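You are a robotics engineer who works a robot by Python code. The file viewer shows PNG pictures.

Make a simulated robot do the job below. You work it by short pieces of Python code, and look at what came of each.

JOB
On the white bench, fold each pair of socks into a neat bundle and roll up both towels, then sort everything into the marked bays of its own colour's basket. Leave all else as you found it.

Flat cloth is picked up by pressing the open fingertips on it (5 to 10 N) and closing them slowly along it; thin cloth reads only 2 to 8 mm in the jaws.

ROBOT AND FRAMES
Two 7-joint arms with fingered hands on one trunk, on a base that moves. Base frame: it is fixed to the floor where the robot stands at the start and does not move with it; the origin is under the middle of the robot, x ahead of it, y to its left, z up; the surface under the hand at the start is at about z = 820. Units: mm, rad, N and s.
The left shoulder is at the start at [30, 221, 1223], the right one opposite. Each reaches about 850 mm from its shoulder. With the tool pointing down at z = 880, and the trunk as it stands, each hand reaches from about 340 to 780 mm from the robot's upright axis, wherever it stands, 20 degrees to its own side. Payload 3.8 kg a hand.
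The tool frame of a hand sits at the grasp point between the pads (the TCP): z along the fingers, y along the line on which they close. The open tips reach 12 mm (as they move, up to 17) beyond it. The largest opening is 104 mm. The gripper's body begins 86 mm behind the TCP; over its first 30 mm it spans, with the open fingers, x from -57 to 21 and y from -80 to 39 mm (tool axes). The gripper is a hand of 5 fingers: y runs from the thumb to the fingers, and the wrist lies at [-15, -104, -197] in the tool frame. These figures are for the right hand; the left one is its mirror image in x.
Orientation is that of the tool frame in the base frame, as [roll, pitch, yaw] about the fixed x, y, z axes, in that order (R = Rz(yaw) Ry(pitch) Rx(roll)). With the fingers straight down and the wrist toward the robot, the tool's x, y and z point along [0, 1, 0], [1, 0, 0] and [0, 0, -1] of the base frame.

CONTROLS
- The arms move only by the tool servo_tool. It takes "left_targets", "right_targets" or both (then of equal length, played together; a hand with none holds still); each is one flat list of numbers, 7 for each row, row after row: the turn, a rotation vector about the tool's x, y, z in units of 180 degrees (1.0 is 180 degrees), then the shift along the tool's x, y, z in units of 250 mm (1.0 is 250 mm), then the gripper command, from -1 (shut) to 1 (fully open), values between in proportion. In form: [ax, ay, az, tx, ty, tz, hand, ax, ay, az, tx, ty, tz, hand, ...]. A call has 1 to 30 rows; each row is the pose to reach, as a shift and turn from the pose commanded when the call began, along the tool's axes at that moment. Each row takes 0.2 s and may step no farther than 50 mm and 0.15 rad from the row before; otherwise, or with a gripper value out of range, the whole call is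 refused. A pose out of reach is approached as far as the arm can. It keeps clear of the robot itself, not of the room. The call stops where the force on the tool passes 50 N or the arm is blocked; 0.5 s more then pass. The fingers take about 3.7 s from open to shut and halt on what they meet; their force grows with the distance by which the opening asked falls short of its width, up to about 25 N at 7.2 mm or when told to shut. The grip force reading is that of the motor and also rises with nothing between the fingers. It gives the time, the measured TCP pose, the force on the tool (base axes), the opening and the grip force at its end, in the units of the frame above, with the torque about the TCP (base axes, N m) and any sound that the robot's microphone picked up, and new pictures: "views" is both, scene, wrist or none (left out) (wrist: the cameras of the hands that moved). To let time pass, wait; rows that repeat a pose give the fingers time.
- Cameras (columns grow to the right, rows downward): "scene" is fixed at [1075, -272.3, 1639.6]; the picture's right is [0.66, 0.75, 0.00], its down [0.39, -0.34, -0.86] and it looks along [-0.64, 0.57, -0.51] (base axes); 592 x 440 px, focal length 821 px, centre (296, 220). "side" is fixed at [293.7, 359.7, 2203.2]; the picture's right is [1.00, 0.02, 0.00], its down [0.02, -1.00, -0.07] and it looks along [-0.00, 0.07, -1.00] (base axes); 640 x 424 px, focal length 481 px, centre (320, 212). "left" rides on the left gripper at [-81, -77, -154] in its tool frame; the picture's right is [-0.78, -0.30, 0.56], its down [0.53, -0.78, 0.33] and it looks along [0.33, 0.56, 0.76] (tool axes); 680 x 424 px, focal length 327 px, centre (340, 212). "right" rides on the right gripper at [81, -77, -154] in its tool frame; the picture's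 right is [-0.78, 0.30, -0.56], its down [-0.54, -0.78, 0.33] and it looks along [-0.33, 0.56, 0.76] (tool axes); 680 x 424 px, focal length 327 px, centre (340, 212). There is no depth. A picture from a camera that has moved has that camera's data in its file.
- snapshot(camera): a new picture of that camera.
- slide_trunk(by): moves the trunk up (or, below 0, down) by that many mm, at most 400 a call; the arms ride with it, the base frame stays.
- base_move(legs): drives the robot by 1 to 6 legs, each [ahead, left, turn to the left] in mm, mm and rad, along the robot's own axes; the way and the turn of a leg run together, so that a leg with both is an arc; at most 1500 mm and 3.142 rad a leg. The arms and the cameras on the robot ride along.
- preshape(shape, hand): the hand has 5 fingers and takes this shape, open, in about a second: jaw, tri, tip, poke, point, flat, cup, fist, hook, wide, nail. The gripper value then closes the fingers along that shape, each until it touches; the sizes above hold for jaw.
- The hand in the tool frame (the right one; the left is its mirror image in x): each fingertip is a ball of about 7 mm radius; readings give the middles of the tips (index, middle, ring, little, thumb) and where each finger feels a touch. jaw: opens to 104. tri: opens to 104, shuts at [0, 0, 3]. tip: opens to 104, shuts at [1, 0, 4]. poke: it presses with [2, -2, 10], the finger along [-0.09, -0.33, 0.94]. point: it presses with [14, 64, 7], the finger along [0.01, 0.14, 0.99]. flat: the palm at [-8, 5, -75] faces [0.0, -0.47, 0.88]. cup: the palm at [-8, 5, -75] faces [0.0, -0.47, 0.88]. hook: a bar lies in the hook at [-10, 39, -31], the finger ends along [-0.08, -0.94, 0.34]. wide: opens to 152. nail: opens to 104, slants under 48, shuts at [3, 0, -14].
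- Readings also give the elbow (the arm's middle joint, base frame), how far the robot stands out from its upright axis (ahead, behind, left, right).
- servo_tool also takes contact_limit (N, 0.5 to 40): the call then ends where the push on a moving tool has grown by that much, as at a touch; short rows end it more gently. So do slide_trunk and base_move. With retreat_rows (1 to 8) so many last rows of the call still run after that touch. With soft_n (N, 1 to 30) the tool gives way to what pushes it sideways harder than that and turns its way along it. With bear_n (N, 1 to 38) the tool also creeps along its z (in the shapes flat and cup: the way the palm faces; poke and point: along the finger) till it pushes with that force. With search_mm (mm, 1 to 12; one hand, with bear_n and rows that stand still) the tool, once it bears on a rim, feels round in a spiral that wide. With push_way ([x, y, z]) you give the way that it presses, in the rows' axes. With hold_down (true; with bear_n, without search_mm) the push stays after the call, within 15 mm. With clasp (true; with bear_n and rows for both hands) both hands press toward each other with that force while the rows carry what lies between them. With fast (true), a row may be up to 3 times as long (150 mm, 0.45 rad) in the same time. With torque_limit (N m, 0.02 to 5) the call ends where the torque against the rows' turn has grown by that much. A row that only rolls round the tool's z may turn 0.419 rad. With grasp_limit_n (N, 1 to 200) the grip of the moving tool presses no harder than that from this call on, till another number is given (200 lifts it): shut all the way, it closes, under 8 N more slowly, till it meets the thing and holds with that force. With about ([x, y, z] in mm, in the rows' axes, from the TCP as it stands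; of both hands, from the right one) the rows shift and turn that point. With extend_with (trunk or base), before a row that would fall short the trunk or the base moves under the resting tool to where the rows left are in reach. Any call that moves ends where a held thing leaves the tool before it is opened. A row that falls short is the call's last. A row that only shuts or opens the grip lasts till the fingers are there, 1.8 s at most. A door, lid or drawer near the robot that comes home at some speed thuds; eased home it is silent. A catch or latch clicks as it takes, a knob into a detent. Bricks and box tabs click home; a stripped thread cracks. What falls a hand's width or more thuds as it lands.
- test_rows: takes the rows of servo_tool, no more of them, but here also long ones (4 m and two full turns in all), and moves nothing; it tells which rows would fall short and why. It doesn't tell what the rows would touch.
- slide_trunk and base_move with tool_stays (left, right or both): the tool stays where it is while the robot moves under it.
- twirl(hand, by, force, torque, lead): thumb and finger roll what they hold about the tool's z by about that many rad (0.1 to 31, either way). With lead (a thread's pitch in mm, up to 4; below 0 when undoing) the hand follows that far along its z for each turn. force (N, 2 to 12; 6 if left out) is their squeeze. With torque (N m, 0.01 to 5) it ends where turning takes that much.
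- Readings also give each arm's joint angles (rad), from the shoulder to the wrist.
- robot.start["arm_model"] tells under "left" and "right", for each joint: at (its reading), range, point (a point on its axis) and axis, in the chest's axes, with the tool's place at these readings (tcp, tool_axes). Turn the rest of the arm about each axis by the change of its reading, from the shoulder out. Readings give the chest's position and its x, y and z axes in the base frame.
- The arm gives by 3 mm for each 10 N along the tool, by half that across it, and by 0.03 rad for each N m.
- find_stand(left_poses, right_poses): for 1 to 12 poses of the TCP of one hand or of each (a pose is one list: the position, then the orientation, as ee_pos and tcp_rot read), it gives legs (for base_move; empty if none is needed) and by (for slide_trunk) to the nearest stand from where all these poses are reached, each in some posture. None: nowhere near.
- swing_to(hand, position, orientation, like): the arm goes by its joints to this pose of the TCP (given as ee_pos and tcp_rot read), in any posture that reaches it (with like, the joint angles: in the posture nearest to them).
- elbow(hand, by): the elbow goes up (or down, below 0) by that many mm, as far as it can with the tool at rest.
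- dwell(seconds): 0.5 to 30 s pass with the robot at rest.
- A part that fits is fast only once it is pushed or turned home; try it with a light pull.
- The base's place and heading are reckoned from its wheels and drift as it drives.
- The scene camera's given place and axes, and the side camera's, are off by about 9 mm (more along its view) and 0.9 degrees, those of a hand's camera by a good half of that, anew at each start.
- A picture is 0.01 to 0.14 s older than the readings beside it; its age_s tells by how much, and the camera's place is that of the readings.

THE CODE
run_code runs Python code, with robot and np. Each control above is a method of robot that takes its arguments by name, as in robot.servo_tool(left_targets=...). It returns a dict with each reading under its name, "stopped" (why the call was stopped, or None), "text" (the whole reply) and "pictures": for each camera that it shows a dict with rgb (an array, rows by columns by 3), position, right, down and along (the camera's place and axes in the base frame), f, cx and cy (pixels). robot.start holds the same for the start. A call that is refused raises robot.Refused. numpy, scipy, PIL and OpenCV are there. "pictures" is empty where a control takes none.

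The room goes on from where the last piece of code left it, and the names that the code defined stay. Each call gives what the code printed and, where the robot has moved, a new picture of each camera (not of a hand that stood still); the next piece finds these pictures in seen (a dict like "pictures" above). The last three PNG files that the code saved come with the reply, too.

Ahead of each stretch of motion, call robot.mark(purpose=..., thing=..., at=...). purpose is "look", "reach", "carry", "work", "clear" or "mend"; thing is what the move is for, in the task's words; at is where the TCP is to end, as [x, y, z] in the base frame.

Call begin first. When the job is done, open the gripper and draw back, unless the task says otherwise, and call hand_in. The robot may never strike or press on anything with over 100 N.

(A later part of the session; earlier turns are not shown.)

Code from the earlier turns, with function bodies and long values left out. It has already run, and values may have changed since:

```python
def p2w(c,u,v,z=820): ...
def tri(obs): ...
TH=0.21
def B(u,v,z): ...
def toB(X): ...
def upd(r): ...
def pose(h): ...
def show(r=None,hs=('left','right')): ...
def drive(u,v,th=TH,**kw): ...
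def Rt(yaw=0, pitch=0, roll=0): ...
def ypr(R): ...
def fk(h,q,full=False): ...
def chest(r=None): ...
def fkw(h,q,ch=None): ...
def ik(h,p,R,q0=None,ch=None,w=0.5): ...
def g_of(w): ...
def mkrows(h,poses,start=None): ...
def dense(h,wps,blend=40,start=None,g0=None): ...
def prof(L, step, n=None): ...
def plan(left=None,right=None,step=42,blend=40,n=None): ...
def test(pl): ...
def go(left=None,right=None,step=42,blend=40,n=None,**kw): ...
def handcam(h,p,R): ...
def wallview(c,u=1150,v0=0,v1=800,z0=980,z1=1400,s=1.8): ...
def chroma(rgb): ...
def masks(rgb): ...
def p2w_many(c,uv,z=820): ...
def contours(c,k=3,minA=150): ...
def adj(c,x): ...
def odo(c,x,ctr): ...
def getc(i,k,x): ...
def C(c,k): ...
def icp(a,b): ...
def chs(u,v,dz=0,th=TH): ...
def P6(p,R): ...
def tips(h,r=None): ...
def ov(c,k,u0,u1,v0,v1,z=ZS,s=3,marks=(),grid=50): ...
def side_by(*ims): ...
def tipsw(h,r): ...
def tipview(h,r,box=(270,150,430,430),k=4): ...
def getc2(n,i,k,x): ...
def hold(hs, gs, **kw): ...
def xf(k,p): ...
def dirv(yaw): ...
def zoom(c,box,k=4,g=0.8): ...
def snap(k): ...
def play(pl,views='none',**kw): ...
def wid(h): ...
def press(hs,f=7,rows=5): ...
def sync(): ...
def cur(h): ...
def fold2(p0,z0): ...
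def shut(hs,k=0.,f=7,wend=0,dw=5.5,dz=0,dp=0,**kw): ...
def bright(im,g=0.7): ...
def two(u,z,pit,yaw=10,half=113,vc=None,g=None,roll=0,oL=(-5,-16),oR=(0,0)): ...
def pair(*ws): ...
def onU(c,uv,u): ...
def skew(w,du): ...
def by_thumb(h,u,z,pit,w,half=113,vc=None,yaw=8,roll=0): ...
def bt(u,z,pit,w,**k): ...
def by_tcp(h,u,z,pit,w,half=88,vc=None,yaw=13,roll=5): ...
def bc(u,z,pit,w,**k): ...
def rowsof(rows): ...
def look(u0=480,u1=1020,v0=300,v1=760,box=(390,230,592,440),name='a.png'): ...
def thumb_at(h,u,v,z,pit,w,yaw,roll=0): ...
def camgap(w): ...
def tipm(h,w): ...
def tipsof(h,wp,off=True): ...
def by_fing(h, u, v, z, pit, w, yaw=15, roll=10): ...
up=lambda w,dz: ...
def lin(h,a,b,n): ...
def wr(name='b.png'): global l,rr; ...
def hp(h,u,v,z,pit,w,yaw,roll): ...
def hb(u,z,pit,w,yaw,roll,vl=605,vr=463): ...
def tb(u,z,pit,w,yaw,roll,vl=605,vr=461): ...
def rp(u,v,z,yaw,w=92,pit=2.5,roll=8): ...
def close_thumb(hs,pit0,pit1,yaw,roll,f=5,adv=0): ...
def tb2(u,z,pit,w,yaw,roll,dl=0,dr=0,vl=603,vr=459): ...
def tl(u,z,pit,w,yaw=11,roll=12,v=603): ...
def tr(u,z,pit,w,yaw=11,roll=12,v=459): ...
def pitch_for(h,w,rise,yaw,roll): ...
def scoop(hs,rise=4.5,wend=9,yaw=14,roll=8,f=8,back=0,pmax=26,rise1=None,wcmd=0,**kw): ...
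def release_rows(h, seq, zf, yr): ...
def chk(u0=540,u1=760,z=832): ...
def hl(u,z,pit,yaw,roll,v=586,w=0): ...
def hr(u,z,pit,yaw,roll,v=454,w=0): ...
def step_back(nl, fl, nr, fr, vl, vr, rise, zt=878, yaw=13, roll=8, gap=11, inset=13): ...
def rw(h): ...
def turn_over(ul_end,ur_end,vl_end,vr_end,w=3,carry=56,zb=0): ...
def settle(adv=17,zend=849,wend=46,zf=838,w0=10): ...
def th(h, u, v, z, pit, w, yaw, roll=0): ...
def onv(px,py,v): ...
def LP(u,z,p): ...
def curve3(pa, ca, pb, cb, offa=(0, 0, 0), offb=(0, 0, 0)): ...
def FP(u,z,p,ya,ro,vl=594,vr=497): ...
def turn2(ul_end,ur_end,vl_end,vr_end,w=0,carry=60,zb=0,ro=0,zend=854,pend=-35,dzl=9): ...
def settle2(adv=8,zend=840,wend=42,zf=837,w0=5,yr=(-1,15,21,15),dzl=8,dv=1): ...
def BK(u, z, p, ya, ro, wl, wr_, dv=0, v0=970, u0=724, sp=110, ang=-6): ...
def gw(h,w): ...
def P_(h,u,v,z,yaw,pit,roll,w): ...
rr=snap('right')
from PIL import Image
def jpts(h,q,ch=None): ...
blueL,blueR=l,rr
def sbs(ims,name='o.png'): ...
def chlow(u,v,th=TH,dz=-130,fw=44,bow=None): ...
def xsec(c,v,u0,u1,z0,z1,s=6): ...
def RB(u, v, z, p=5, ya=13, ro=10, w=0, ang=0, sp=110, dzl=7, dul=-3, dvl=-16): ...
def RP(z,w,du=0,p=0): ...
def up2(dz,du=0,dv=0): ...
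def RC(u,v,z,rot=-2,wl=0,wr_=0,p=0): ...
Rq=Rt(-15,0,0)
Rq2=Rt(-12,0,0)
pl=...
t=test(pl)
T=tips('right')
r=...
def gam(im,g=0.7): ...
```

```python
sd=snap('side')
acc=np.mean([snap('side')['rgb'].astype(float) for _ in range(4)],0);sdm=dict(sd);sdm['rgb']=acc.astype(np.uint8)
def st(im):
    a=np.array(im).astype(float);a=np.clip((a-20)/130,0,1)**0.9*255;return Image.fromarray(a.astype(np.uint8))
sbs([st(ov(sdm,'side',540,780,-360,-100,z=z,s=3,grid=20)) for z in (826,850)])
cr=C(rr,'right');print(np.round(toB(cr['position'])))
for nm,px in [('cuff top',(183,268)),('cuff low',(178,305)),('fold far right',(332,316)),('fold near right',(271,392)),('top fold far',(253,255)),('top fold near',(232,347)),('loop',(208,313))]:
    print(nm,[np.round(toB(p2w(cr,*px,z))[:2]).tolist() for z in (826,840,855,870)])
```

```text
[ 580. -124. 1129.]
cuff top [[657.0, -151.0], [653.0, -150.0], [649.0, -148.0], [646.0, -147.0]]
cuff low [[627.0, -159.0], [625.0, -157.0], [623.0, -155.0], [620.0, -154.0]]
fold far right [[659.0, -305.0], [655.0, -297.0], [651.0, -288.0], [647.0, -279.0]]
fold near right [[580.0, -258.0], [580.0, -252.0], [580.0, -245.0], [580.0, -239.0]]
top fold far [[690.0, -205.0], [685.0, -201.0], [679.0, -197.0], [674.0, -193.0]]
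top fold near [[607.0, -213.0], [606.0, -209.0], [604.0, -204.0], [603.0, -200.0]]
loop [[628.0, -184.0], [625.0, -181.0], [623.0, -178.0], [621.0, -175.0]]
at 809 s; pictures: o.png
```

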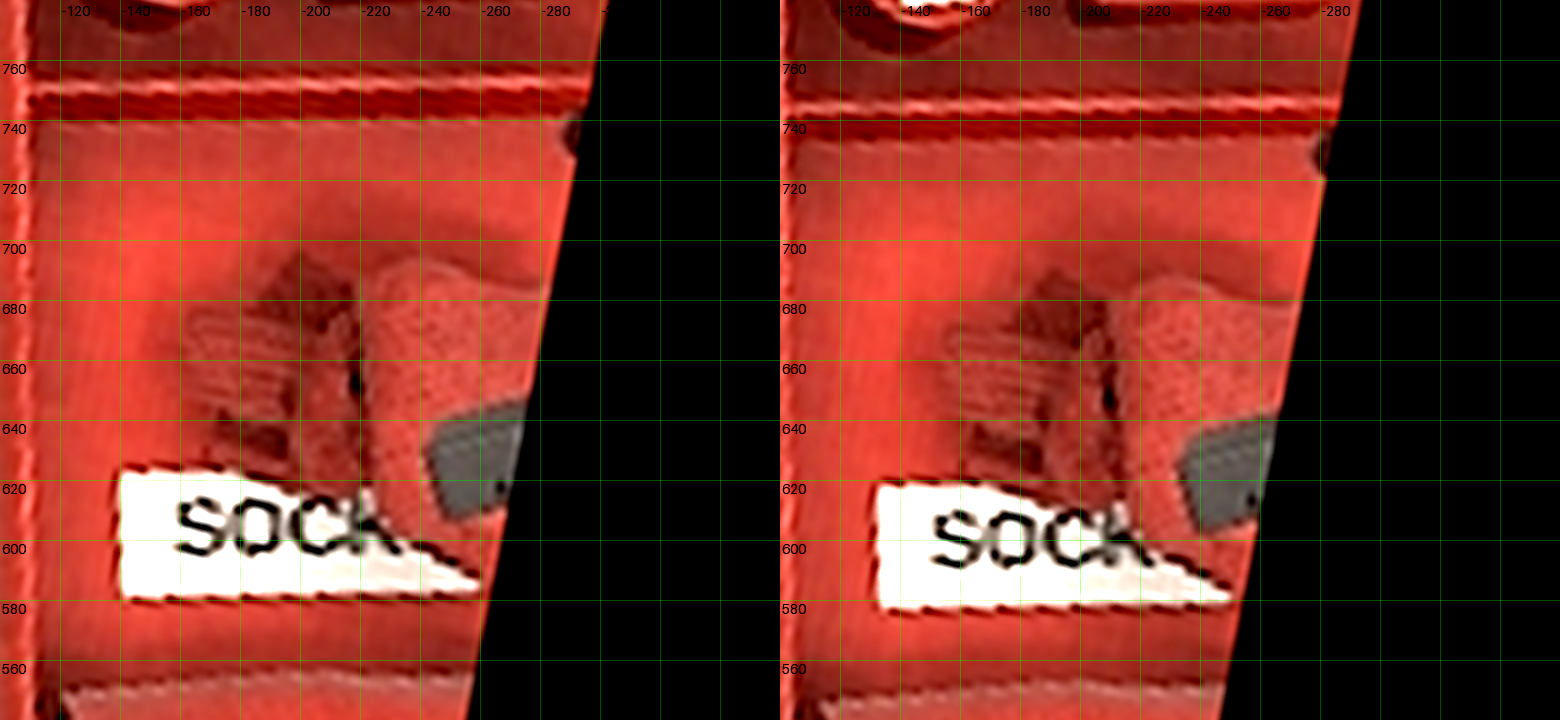

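```python
robot.mark(purpose='work',thing='red sock bundle',at=B(642,-268,858).tolist())
Rn=Rt(-5,0,0);gn=gw('right',44)
pl=plan(right=[(B(642,-310,930),Rn,gn),(B(642,-327,880),Rn,gn),(B(642,-327,848),Rn,gn)],step=30,blend=15)
t=test(pl)
r=play(pl);show(hs=['right'])
wr()
T=tips('right');print(np.round(T))
gam(ov(rr,'right',540,780,-360,-100,z=842,s=4,grid=20,marks=[t[:2] for t in T])).save('o.png')
```

```text
TEST 8 rows: right hand would fall short: row 7, 8 (row 7: the arm is stretched; short by 13.0 mm and 0.0 rad; the last pose is in reach with the trunk moved by -150.0 mm; with extend_with the robot looks for a place from which the rows are in reach)
right fingertips at the last pose, as now bent (base frame): [[752.0, -174.0, 845.0], [754.0, -191.0, 844.0], [757.0, -207.0, 848.0], [756.0, -223.0, 866.0], [640.0, -194.0, 846.0]]
TXT ['right hand out of reach, approached as far as the arm can: row 7 (row 7: the arm is stretched; short by 13.0 mm and 0.0 rad)', 'stops so far: 1']
t 810.8 stopped None | base [ 73. 312.] 0.216 chest [  64.  312. 1230.]
  right uvz [ 641.7 -324.6  872.6] rot [3.14, -0.003, 1.698] F [0.0, 0.0, -0.1] w 43.5 g 0.0 q [ 1.17  0.78 -0.28  0.16  1.08 -0.9  -0.87] elb [ 312. -106. 1157.]
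[[ 671. -321.  869.]
 [ 670. -338.  868.]
 [ 670. -355.  873.]
 [ 670. -369.  884.]
 [ 613. -322.  869.]]
at 811 s; pictures: scene, right, side, b.png, o.png
```

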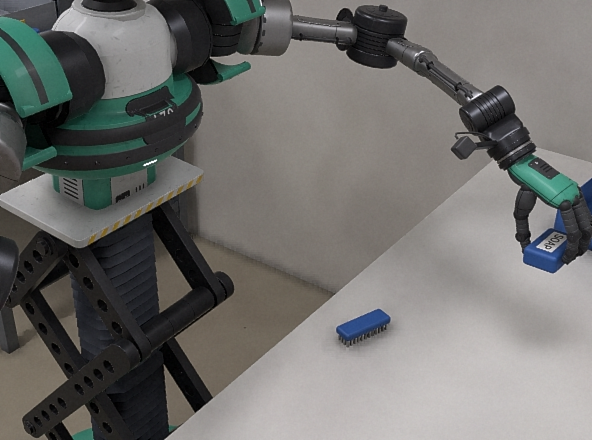

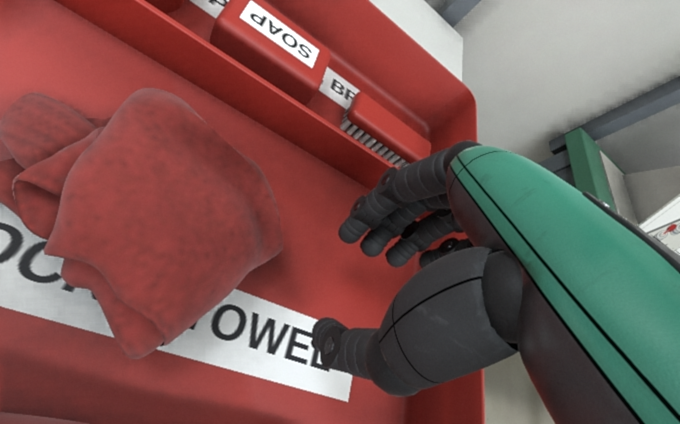

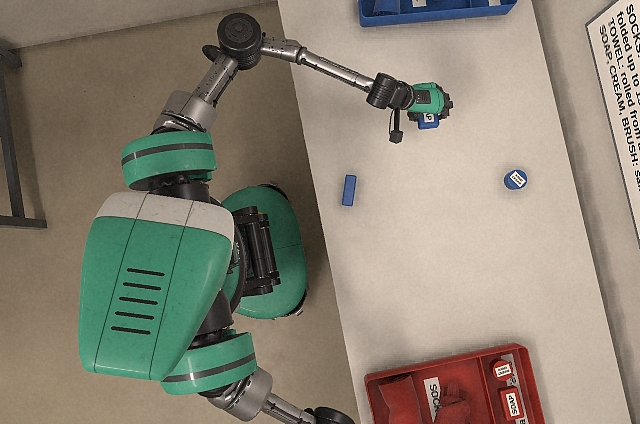

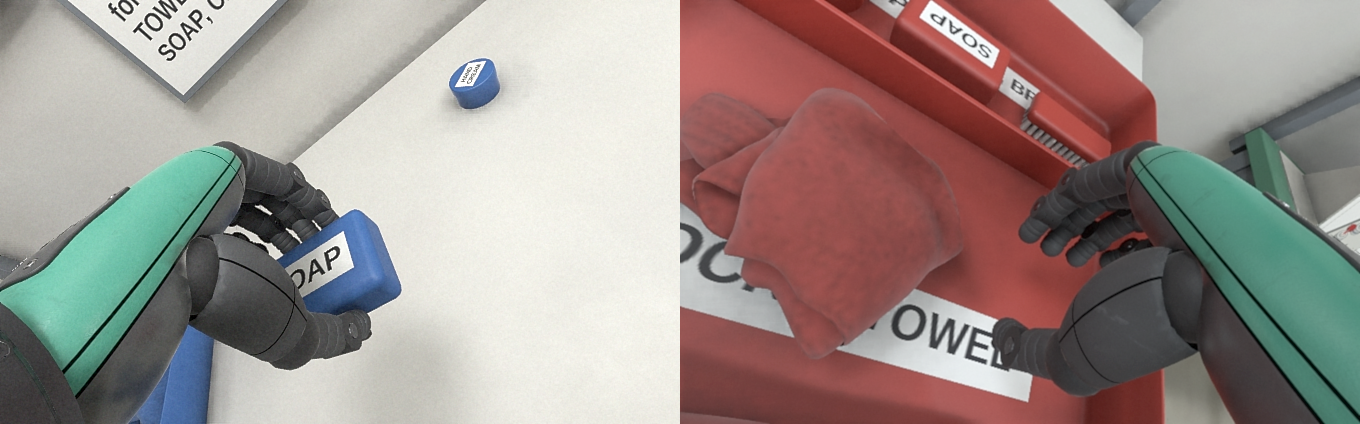

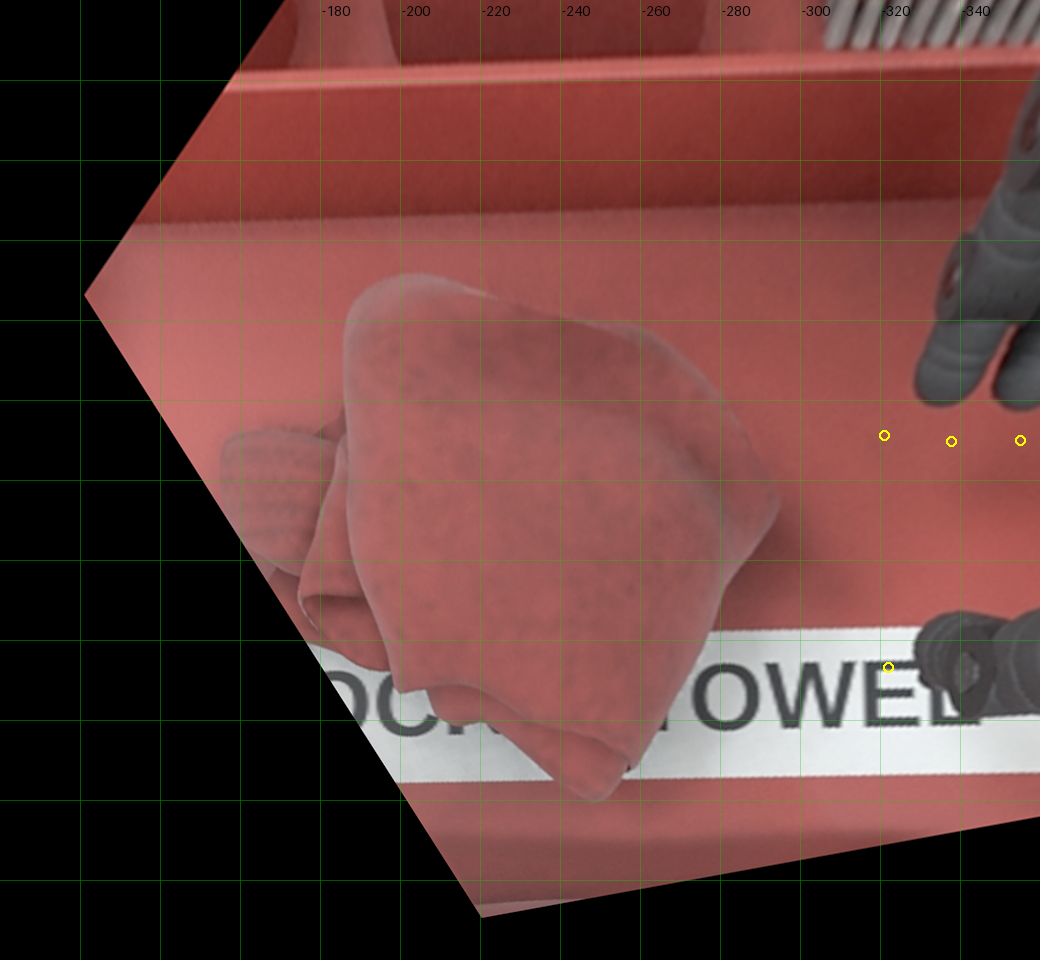

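```python
sync()
Rn=Rt(-20,0,-8);gn=gw('right',18)
pl=plan(right=[(B(645,-322,846),Rn,gn)],step=22)
pl2=plan(right=[(B(645,-322,846),Rn,gn),(B(647,-298,847),Rn,gn),(B(651,-270,858),Rn,gn)],step=12,blend=6)
t=test(pl2)
if 'every row' in t['text']:
    r=play(pl);show(hs=['right'])
    r=go(right=[(B(647,-298,847),Rn,gn),(B(651,-270,858),Rn,gn)],step=7,blend=6);show(hs=['right'])
wr()
T=tips('right');print(np.round(T))
gam(ov(rr,'right',540,780,-360,-100,z=842,s=4,grid=20,marks=[t[:2] for t in T])).save('o.png')
```

```text
TEST 15 rows: every row is in reach
right fingertips at the last pose, as now bent (base frame): [[723.0, -128.0, 853.0], [720.0, -144.0, 856.0], [719.0, -160.0, 862.0], [719.0, -173.0, 876.0], [664.0, -125.0, 855.0]]
TXT ['stops so far: 1']
t 812.5 stopped None | base [ 73. 312.] 0.216 chest [  64.  312. 1230.]
  right uvz [ 645.5 -322.1  846. ] rot [-3.138, 0.143, 1.428] F [-0.2, -0.1, 0.3] w 20.0 g 4.6 q [ 0.83  0.85 -0.41  0.67  0.8  -0.8  -0.08] elb [ 267. -118. 1100.]
TXT ['stops so far: 1']
t 814.7 stopped None | base [ 73. 312.] 0.216 chest [  64.  312. 1230.]
  right uvz [ 649.5 -269.9  858.4] rot [-3.138, 0.142, 1.43] F [0.1, -0.1, -0.3] w 18.2 g 0.0 q [ 0.69  0.9  -0.41  0.99  0.71 -0.91  0.18] elb [ 242. -128. 1088.]
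[[ 666. -270.  854.]
 [ 661. -286.  856.]
 [ 656. -302.  861.]
 [ 654. -313.  876.]
 [ 633. -265.  856.]]
at 815 s; pictures: scene, right, side, b.png, o.png
```

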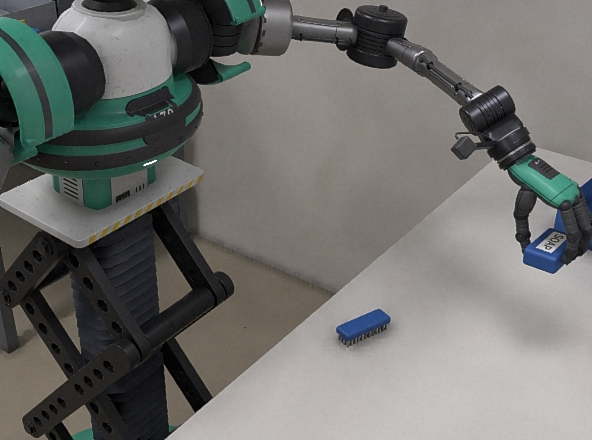

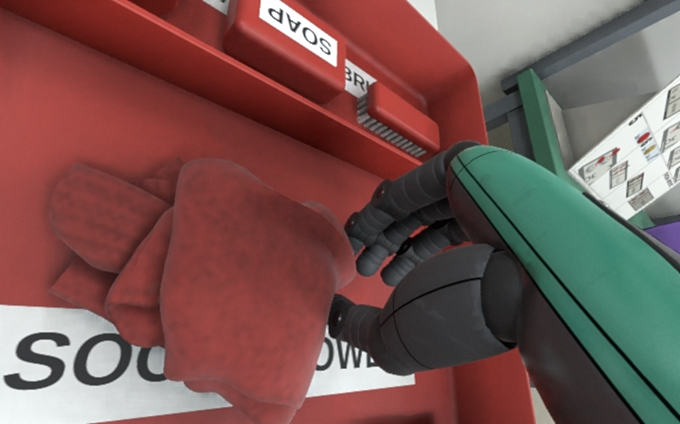

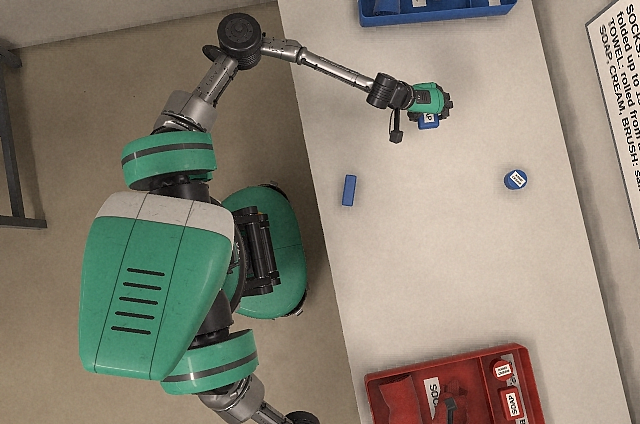

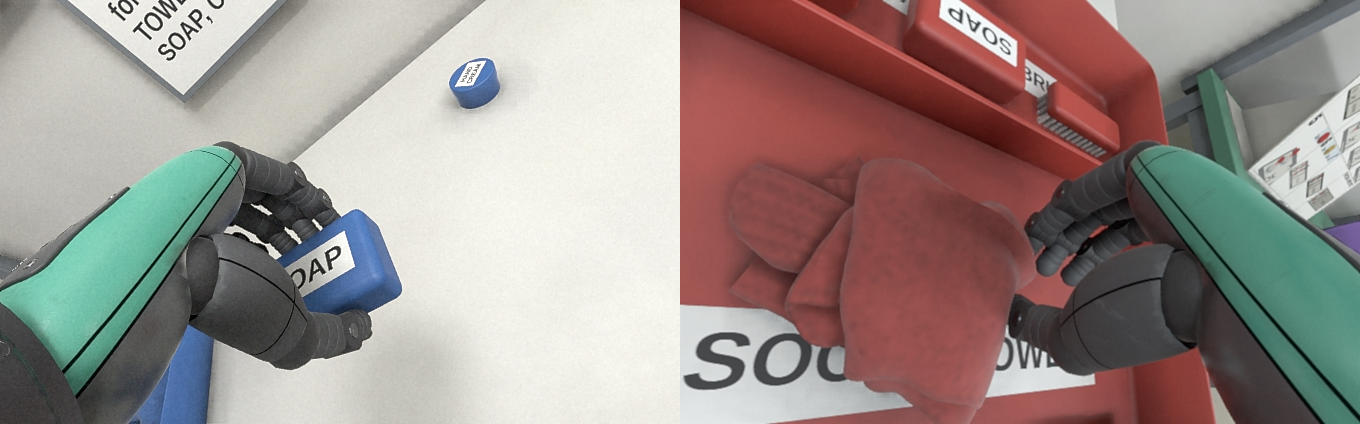

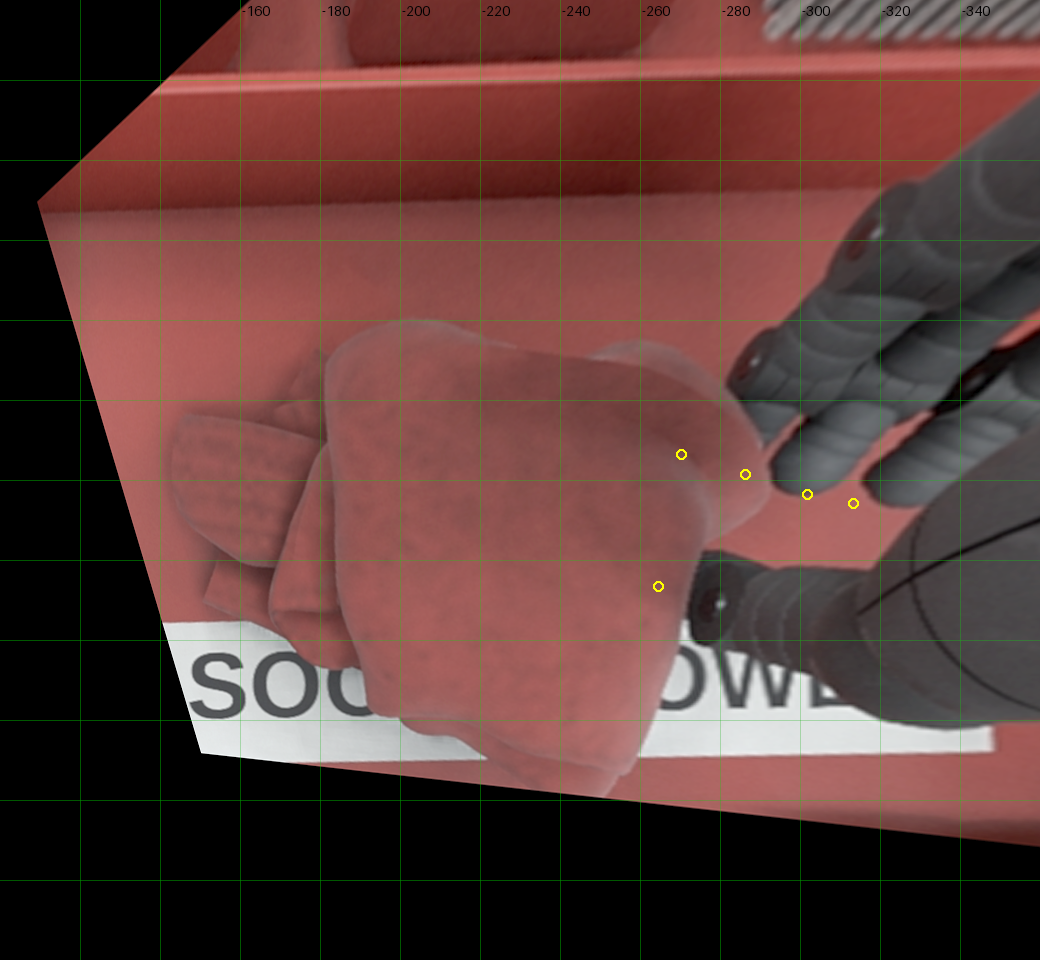

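```python
r=go(right=[(B(653,-250,867),Rn,gn)],step=7);show(hs=['right'])
wr();gam(ov(rr,'right',540,780,-360,-100,z=842,s=4,grid=20)).save('o0.png')
robot.mark(purpose='clear',thing='red sock bundle',at=B(640,-215,985).tolist())
r=go(right=[(B(650,-285,872),Rn,gn),(B(648,-290,920),Rn,gn),(B(640,-215,985),Rt(-8,0,0),gw('right',80))],step=18,blend=12);show(hs=['right'])
wr();gam(ov(rr,'right',540,780,-360,-100,z=842,s=4,grid=20)).save('o.png')
```

```text
TXT ['stops so far: 1']
t 816.1 stopped None | base [ 73. 312.] 0.216 chest [  64.  312. 1230.]
  right uvz [ 653.4 -250.2  867. ] rot [3.133, 0.138, 1.435] F [0.3, -0.2, -0.4] w 18.2 g 0.1 q [ 0.66  0.91 -0.41  1.08  0.68 -0.94  0.25] elb [ 237. -130. 1087.]
TXT ['stops so far: 1']
t 819.2 stopped None | base [ 73. 312.] 0.216 chest [  64.  312. 1230.]
  right uvz [ 640.3 -215.6  984.7] rot [-3.135, 0.002, 1.639] F [0.1, -0.1, -0.4] w 80.0 g 0.0 q [ 0.67  1.07 -0.28  1.3   1.03 -1.16  0.05] elb [ 216. -160. 1123.]
at 819 s; pictures: scene, right, side, o0.png, b.png, o.png
```

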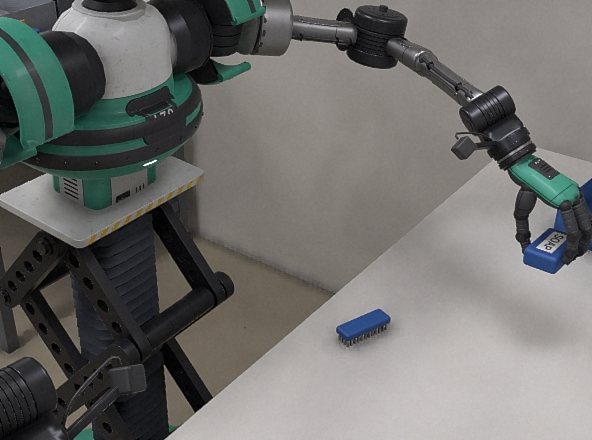

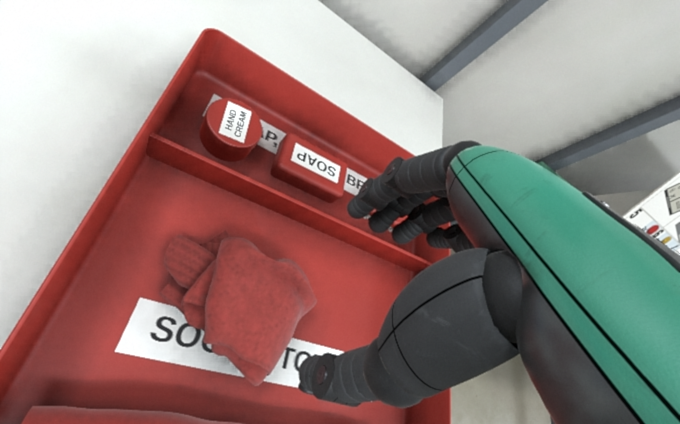

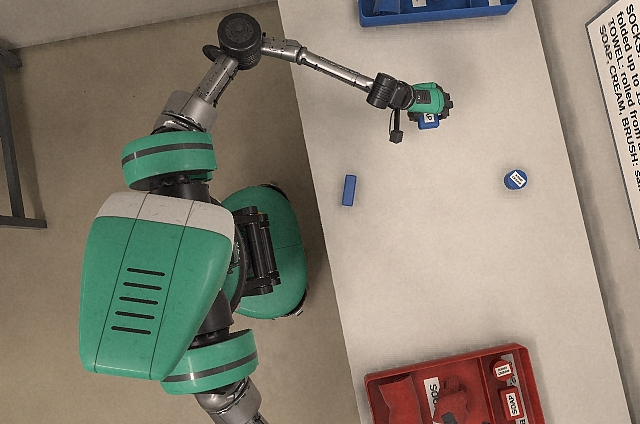

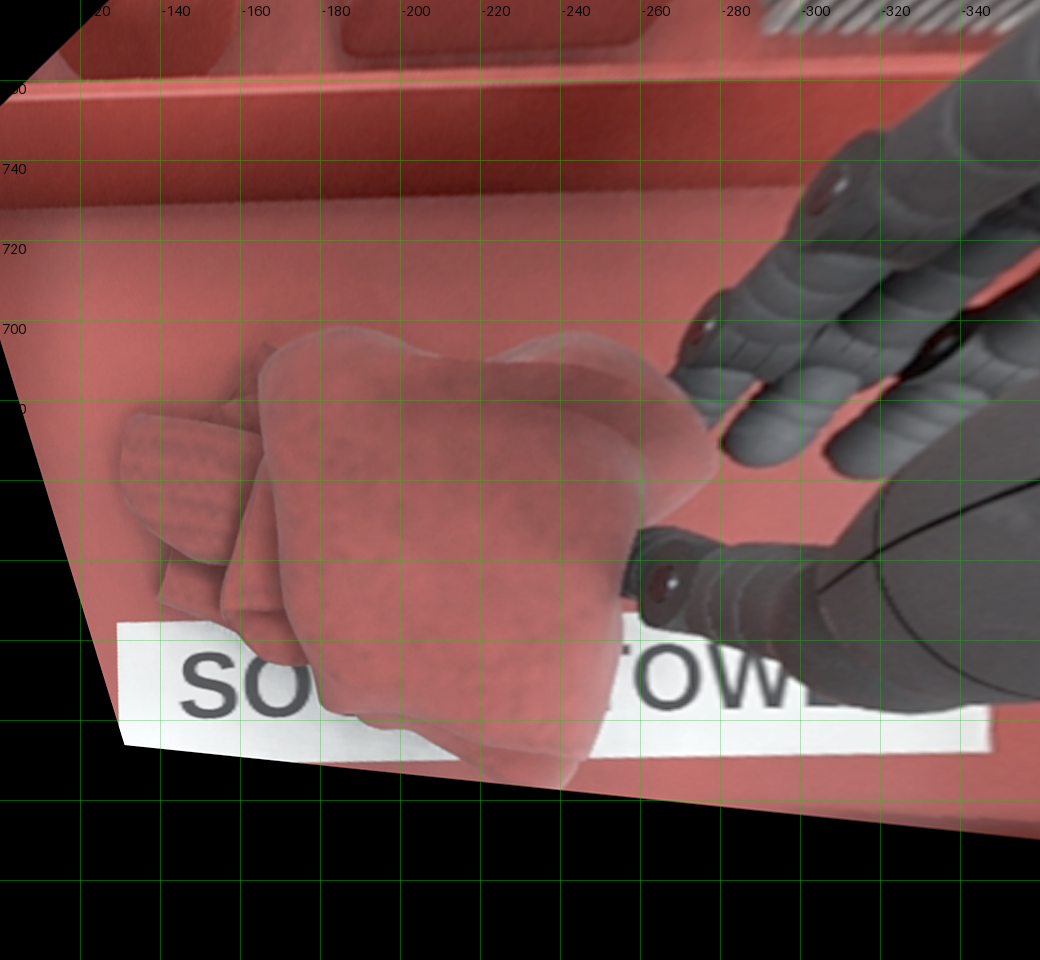

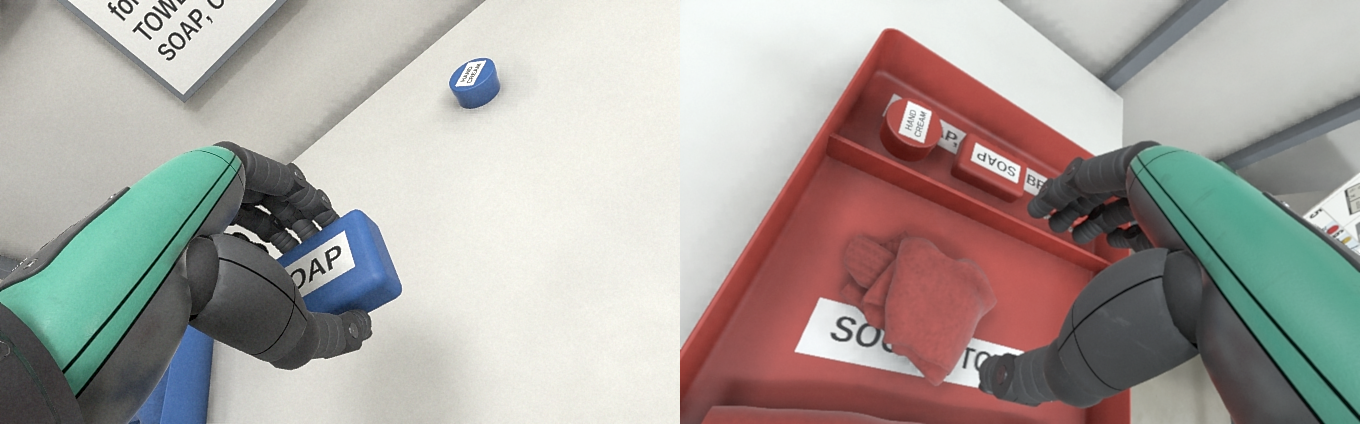

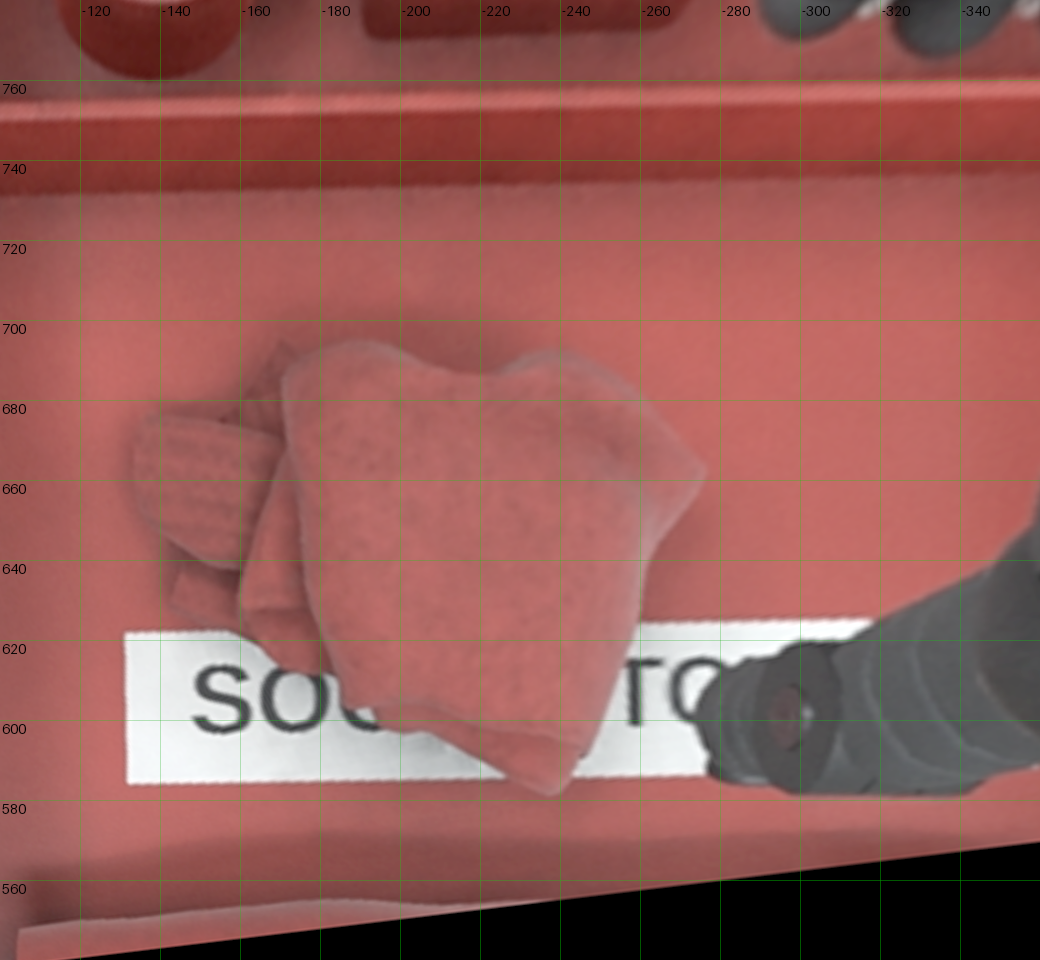

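```python
def chl(u,v,th=TH,lv=180):
    # chest pose with the trunk lowered (measured at 135 and 180)
    fw=np.interp(lv,[0,135,180],[0,47,66]);dz=np.interp(lv,[0,135,180],[0,-145,-196]);bw=np.interp(lv,[0,135,180],[0,9.2,12.8])
    return chlow(u,v,th,dz,fw,bw)
for nm,ch,h,tg,R in [('here',chs(73,312,0,.216),'right',B(481,430,842),Rt(-19,16,12)),('here up',chs(73,312,0,.216),'right',B(481,430,920),Rt(-19,16,12)),
    ('560',chs(73,560),'right',B(481,430,842),Rt(-19,16,12)),
    ('C brush',chl(188,998),'right',B(1003,1030,845),Rt(-6,16,12)),('C brush',chl(188,998),'right',B(1003,1030,845),Rt(-6,18,15)),('C brush hov',chl(188,998),'right',B(1003,1030,915),Rt(-6,16,12)),
    ('C brush t5',chl(185,995,TH+.09),'right',B(1003,1030,845),Rt(-6,14,10)),
    ('C cream',chl(188,998),'right',B(990,925,845),Rt(-4,11,6)),('C soap',chl(188,998),'left',B(1008,1112,848),Rt(-6,11,-4)),('C soap hov',chl(188,998),'left',B(1008,1112,915),Rt(-6,11,-4)),
    ('C soap t5',chl(185,995,TH+.09),'left',B(1008,1112,848),Rt(-6,11,-4)),
    ('B cream',chl(188,585),'right',B(955,368,842),Rt(0,11,6))]:
    q,e=ik(h,tg,R,ch=ch,q0=[1.2,0.3,-0.7,1.2,0.4,-1.2,0.8]);print(nm,h,np.round(q,2).tolist(),round(e,1),np.round(jpts(h,q,ch)[3]).tolist())
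a=ov(blueR,'right',880,1120,830,1250,z=824,s=3,grid=20);a.save('o.png')
```

```text
here right [0.58, 0.06, -1.36, 1.67, -0.43, -1.63, 1.69] 0.0 [255.0, 105.0, 975.0]
here up right [0.68, 0.04, -1.32, 1.83, -0.34, -1.81, 1.59] 0.0 [281.0, 110.0, 992.0]
560 right [0.3, 0.86, -1.04, 2.23, -0.32, -1.32, 1.66] 0.0 [170.0, 135.0, 1027.0]
C brush right [1.53, -0.09, -0.79, 0.73, 0.25, -0.96, 0.84] 0.0 [565.0, 826.0, 949.0]
C brush right [1.48, -0.05, -0.78, 0.82, 0.24, -0.93, 0.86] 0.0 [562.0, 814.0, 934.0]
C brush hov right [1.65, -0.1, -0.76, 0.71, 0.31, -1.06, 0.79] 0.0 [571.0, 829.0, 984.0]
C brush t5 right [1.5, 0.03, -0.77, 0.85, 0.25, -1.07, 0.85] 0.0 [580.0, 821.0, 940.0]
C cream right [1.47, 0.14, -0.74, 0.97, 0.38, -1.14, 0.64] 0.0 [563.0, 758.0, 932.0]
C soap left [1.52, 0.16, -0.68, 0.81, 0.57, -1.03, 0.29] 0.0 [565.0, 1249.0, 949.0]
C soap hov left [1.64, 0.14, -0.65, 0.77, 0.59, -1.13, 0.27] 0.0 [572.0, 1243.0, 984.0]
C soap t5 left [1.65, -0.06, -0.66, 0.47, 0.58, -0.91, 0.17] 0.0 [550.0, 1217.0, 987.0]
B cream right [1.29, 0.51, -0.59, 1.29, 0.63, -1.16, 0.41] 0.0 [520.0, 239.0, 901.0]
at 819 s; pictures: o.png
```

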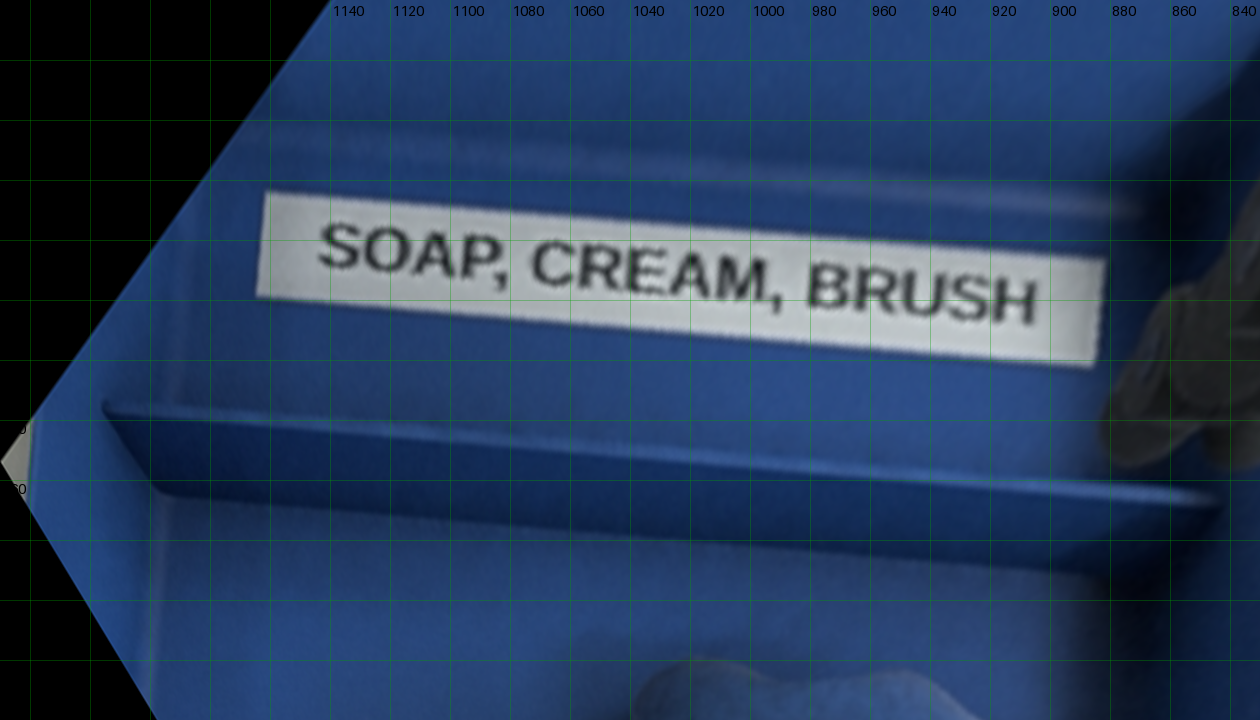

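```python
robot.mark(purpose='reach',thing='blue brush',at=B(482,432,842).tolist())
Rk=Rt(-19,15,12)
pl=plan(right=[(B(560,200,965),Rt(-12,10,6),gw('right',78)),(B(482,430,900),Rk,gw('right',78))],step=42)
print([camgap(((pose('left')[0],pose('left')[1]),b)).tolist() for b in pl['right'][-5:]])
t=test(pl)
if 'every row' in t['text']:
    r=play(pl);show(hs=['right'])
    wr();T=tips('right');print(np.round(T))
    ov(rr,'right',400,570,340,510,z=847,s=5,grid=20,marks=[t[:2] for t in T]).save('o.png')
```

```text
[[154.0, 99.0, 56.0], [168.0, 63.0, 67.0], [181.0, 27.0, 78.0], [195.0, -9.0, 89.0], [201.0, -25.0, 94.0]]
TEST 18 rows: every row is in reach
right fingertips at the last pose, as now bent (base frame): [[428.0, 522.0, 911.0], [427.0, 506.0, 908.0], [425.0, 488.0, 908.0], [421.0, 471.0, 920.0], [337.0, 528.0, 886.0]]
TXT ['stops so far: 1']
t 823.5 stopped None | base [ 73. 312.] 0.216 chest [  64.  312. 1231.]
  right uvz [481.9 430.5 901.9] rot [2.872, -0.207, 1.507] F [-0.1, -0.1, -0.4] w 79.1 g 0.0 q [ 0.53  0.01 -1.23  1.8  -0.47 -1.71  1.5 ] elb [245. 118. 971.]
[[527. 423. 911.]
 [522. 406. 907.]
 [517. 389. 909.]
 [510. 373. 920.]
 [440. 445. 886.]]
at 823 s; pictures: scene, right, side, b.png, o.png
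```

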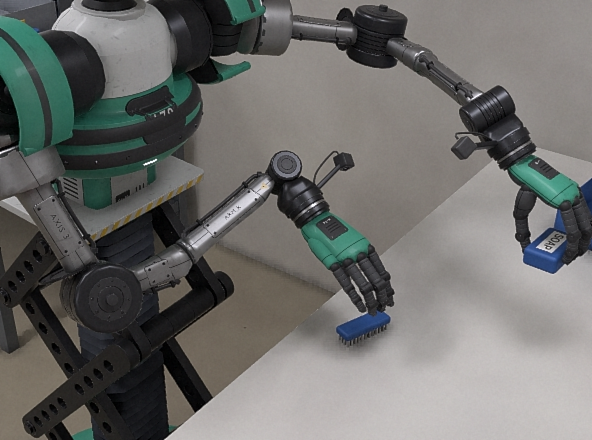

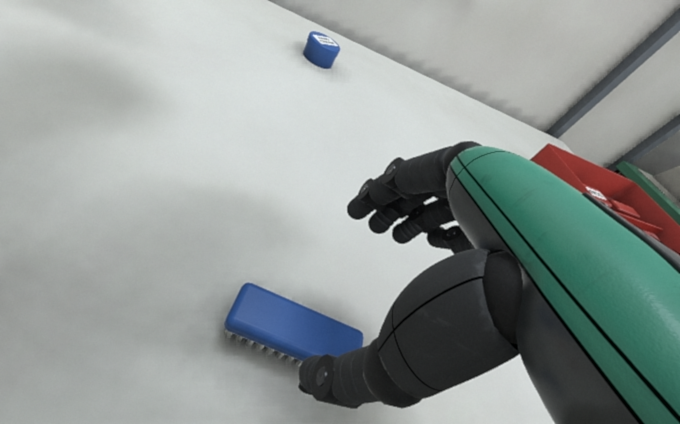

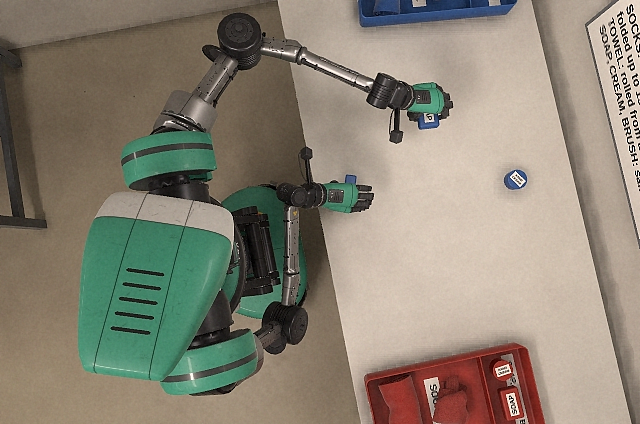

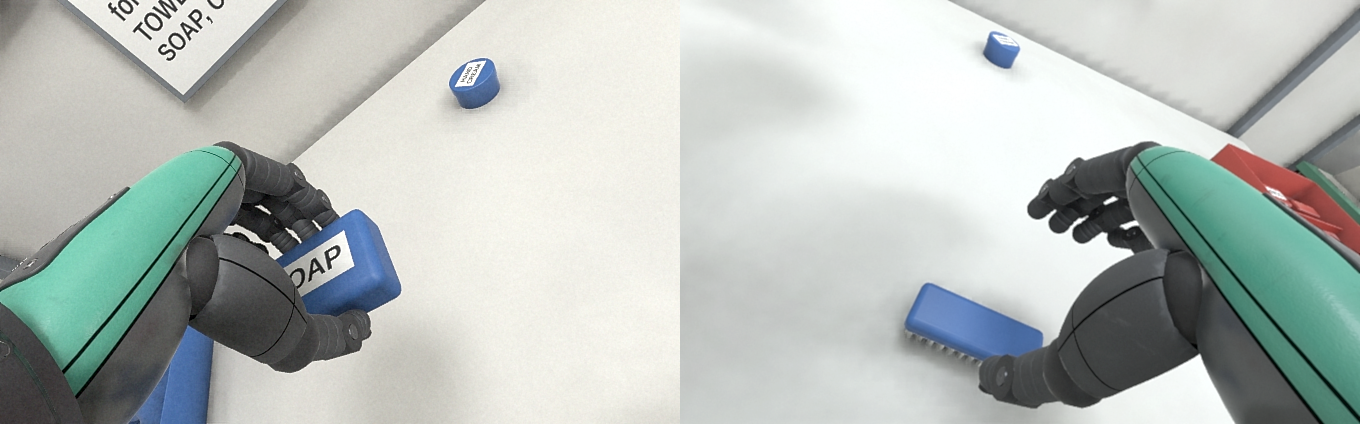

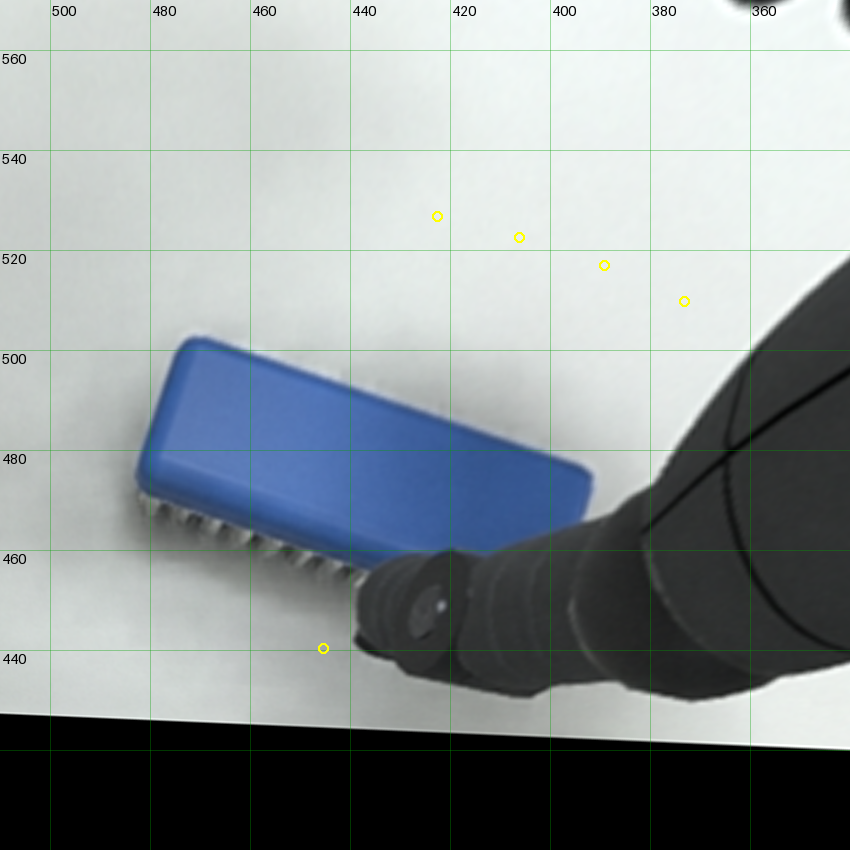

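```python
Rk=Rt(-18.5,15,12)
r=go(right=[(B(476,439.5,875),Rk,gw('right',74))],step=16)
r=go(right=[(B(476,439.5,841),Rk,gw('right',74))],step=9,contact_limit=2.5);show(hs=['right']);print(r.get('right_touch'),np.round(tips('right')))
if pose('right')[0][2]<846:
    sync();p=pose('right')[0];p[2]=841
    r=play({'right':[(pose('right')[0],Rk,gw('right',54)),(p,Rk,gw('right',38)),(p,Rk,-1)]},grasp_limit_n=10);show(hs=['right']);print(r.get('right_touch'),np.round(tips('right')))
wr()
```

```text
TXT ['stops so far: 1']
STOP stopped in row 5 (right hand): the force on the tool changed by as much as was asked; the commanded pose now lies on the row's line, as far along as the tool got
TXT ['stops so far: 1', "stopped in row 5 (right hand): the force on the tool changed by as much as was asked; the commanded pose now lies on the row's line, as far along as the tool got"]
t 826.8 stopped stopped in row 5 (right hand): the force on the tool changed by as much as was asked; the commanded pose now lies on the row's line, as far along as the tool got | base [ 73. 312.] 0.216 chest [  64.  312. 1231.]
  right uvz [476.5 439.6 843.3] rot [2.876, -0.206, 1.513] F [-0.1, -0.6, 0.6] w 74.8 g 0.2 q [ 0.48  0.01 -1.28  1.66 -0.51 -1.6   1.61] elb [233. 117. 965.]
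[None, None, None, None, [-6.3, -49.6, 11.3]] [[519. 432. 852.]
 [516. 416. 849.]
 [511. 399. 849.]
 [503. 383. 859.]
 [436. 454. 829.]]
TXT ['stops so far: 1']
t 829.0 stopped None | base [ 73. 312.] 0.216 chest [  64.  312. 1231.]
  right uvz [475.8 438.8 841.3] rot [2.869, -0.198, 1.514] F [-0.1, -0.3, 0.3] w 26.2 g 9.9 q [ 0.48  0.01 -1.29  1.66 -0.52 -1.6   1.61] elb [232. 117. 965.]
[[6.3, 13.4, 3.3], [-11.0, 12.2, 2.1], [-27.5, 11.6, -1.1], None, [0.2, -19.8, 3.9]] [[495. 439. 843.]
 [490. 424. 841.]
 [484. 407. 841.]
 [477. 392. 849.]
 [453. 448. 832.]]
at 829 s; pictures: scene, right, side, b.png
```

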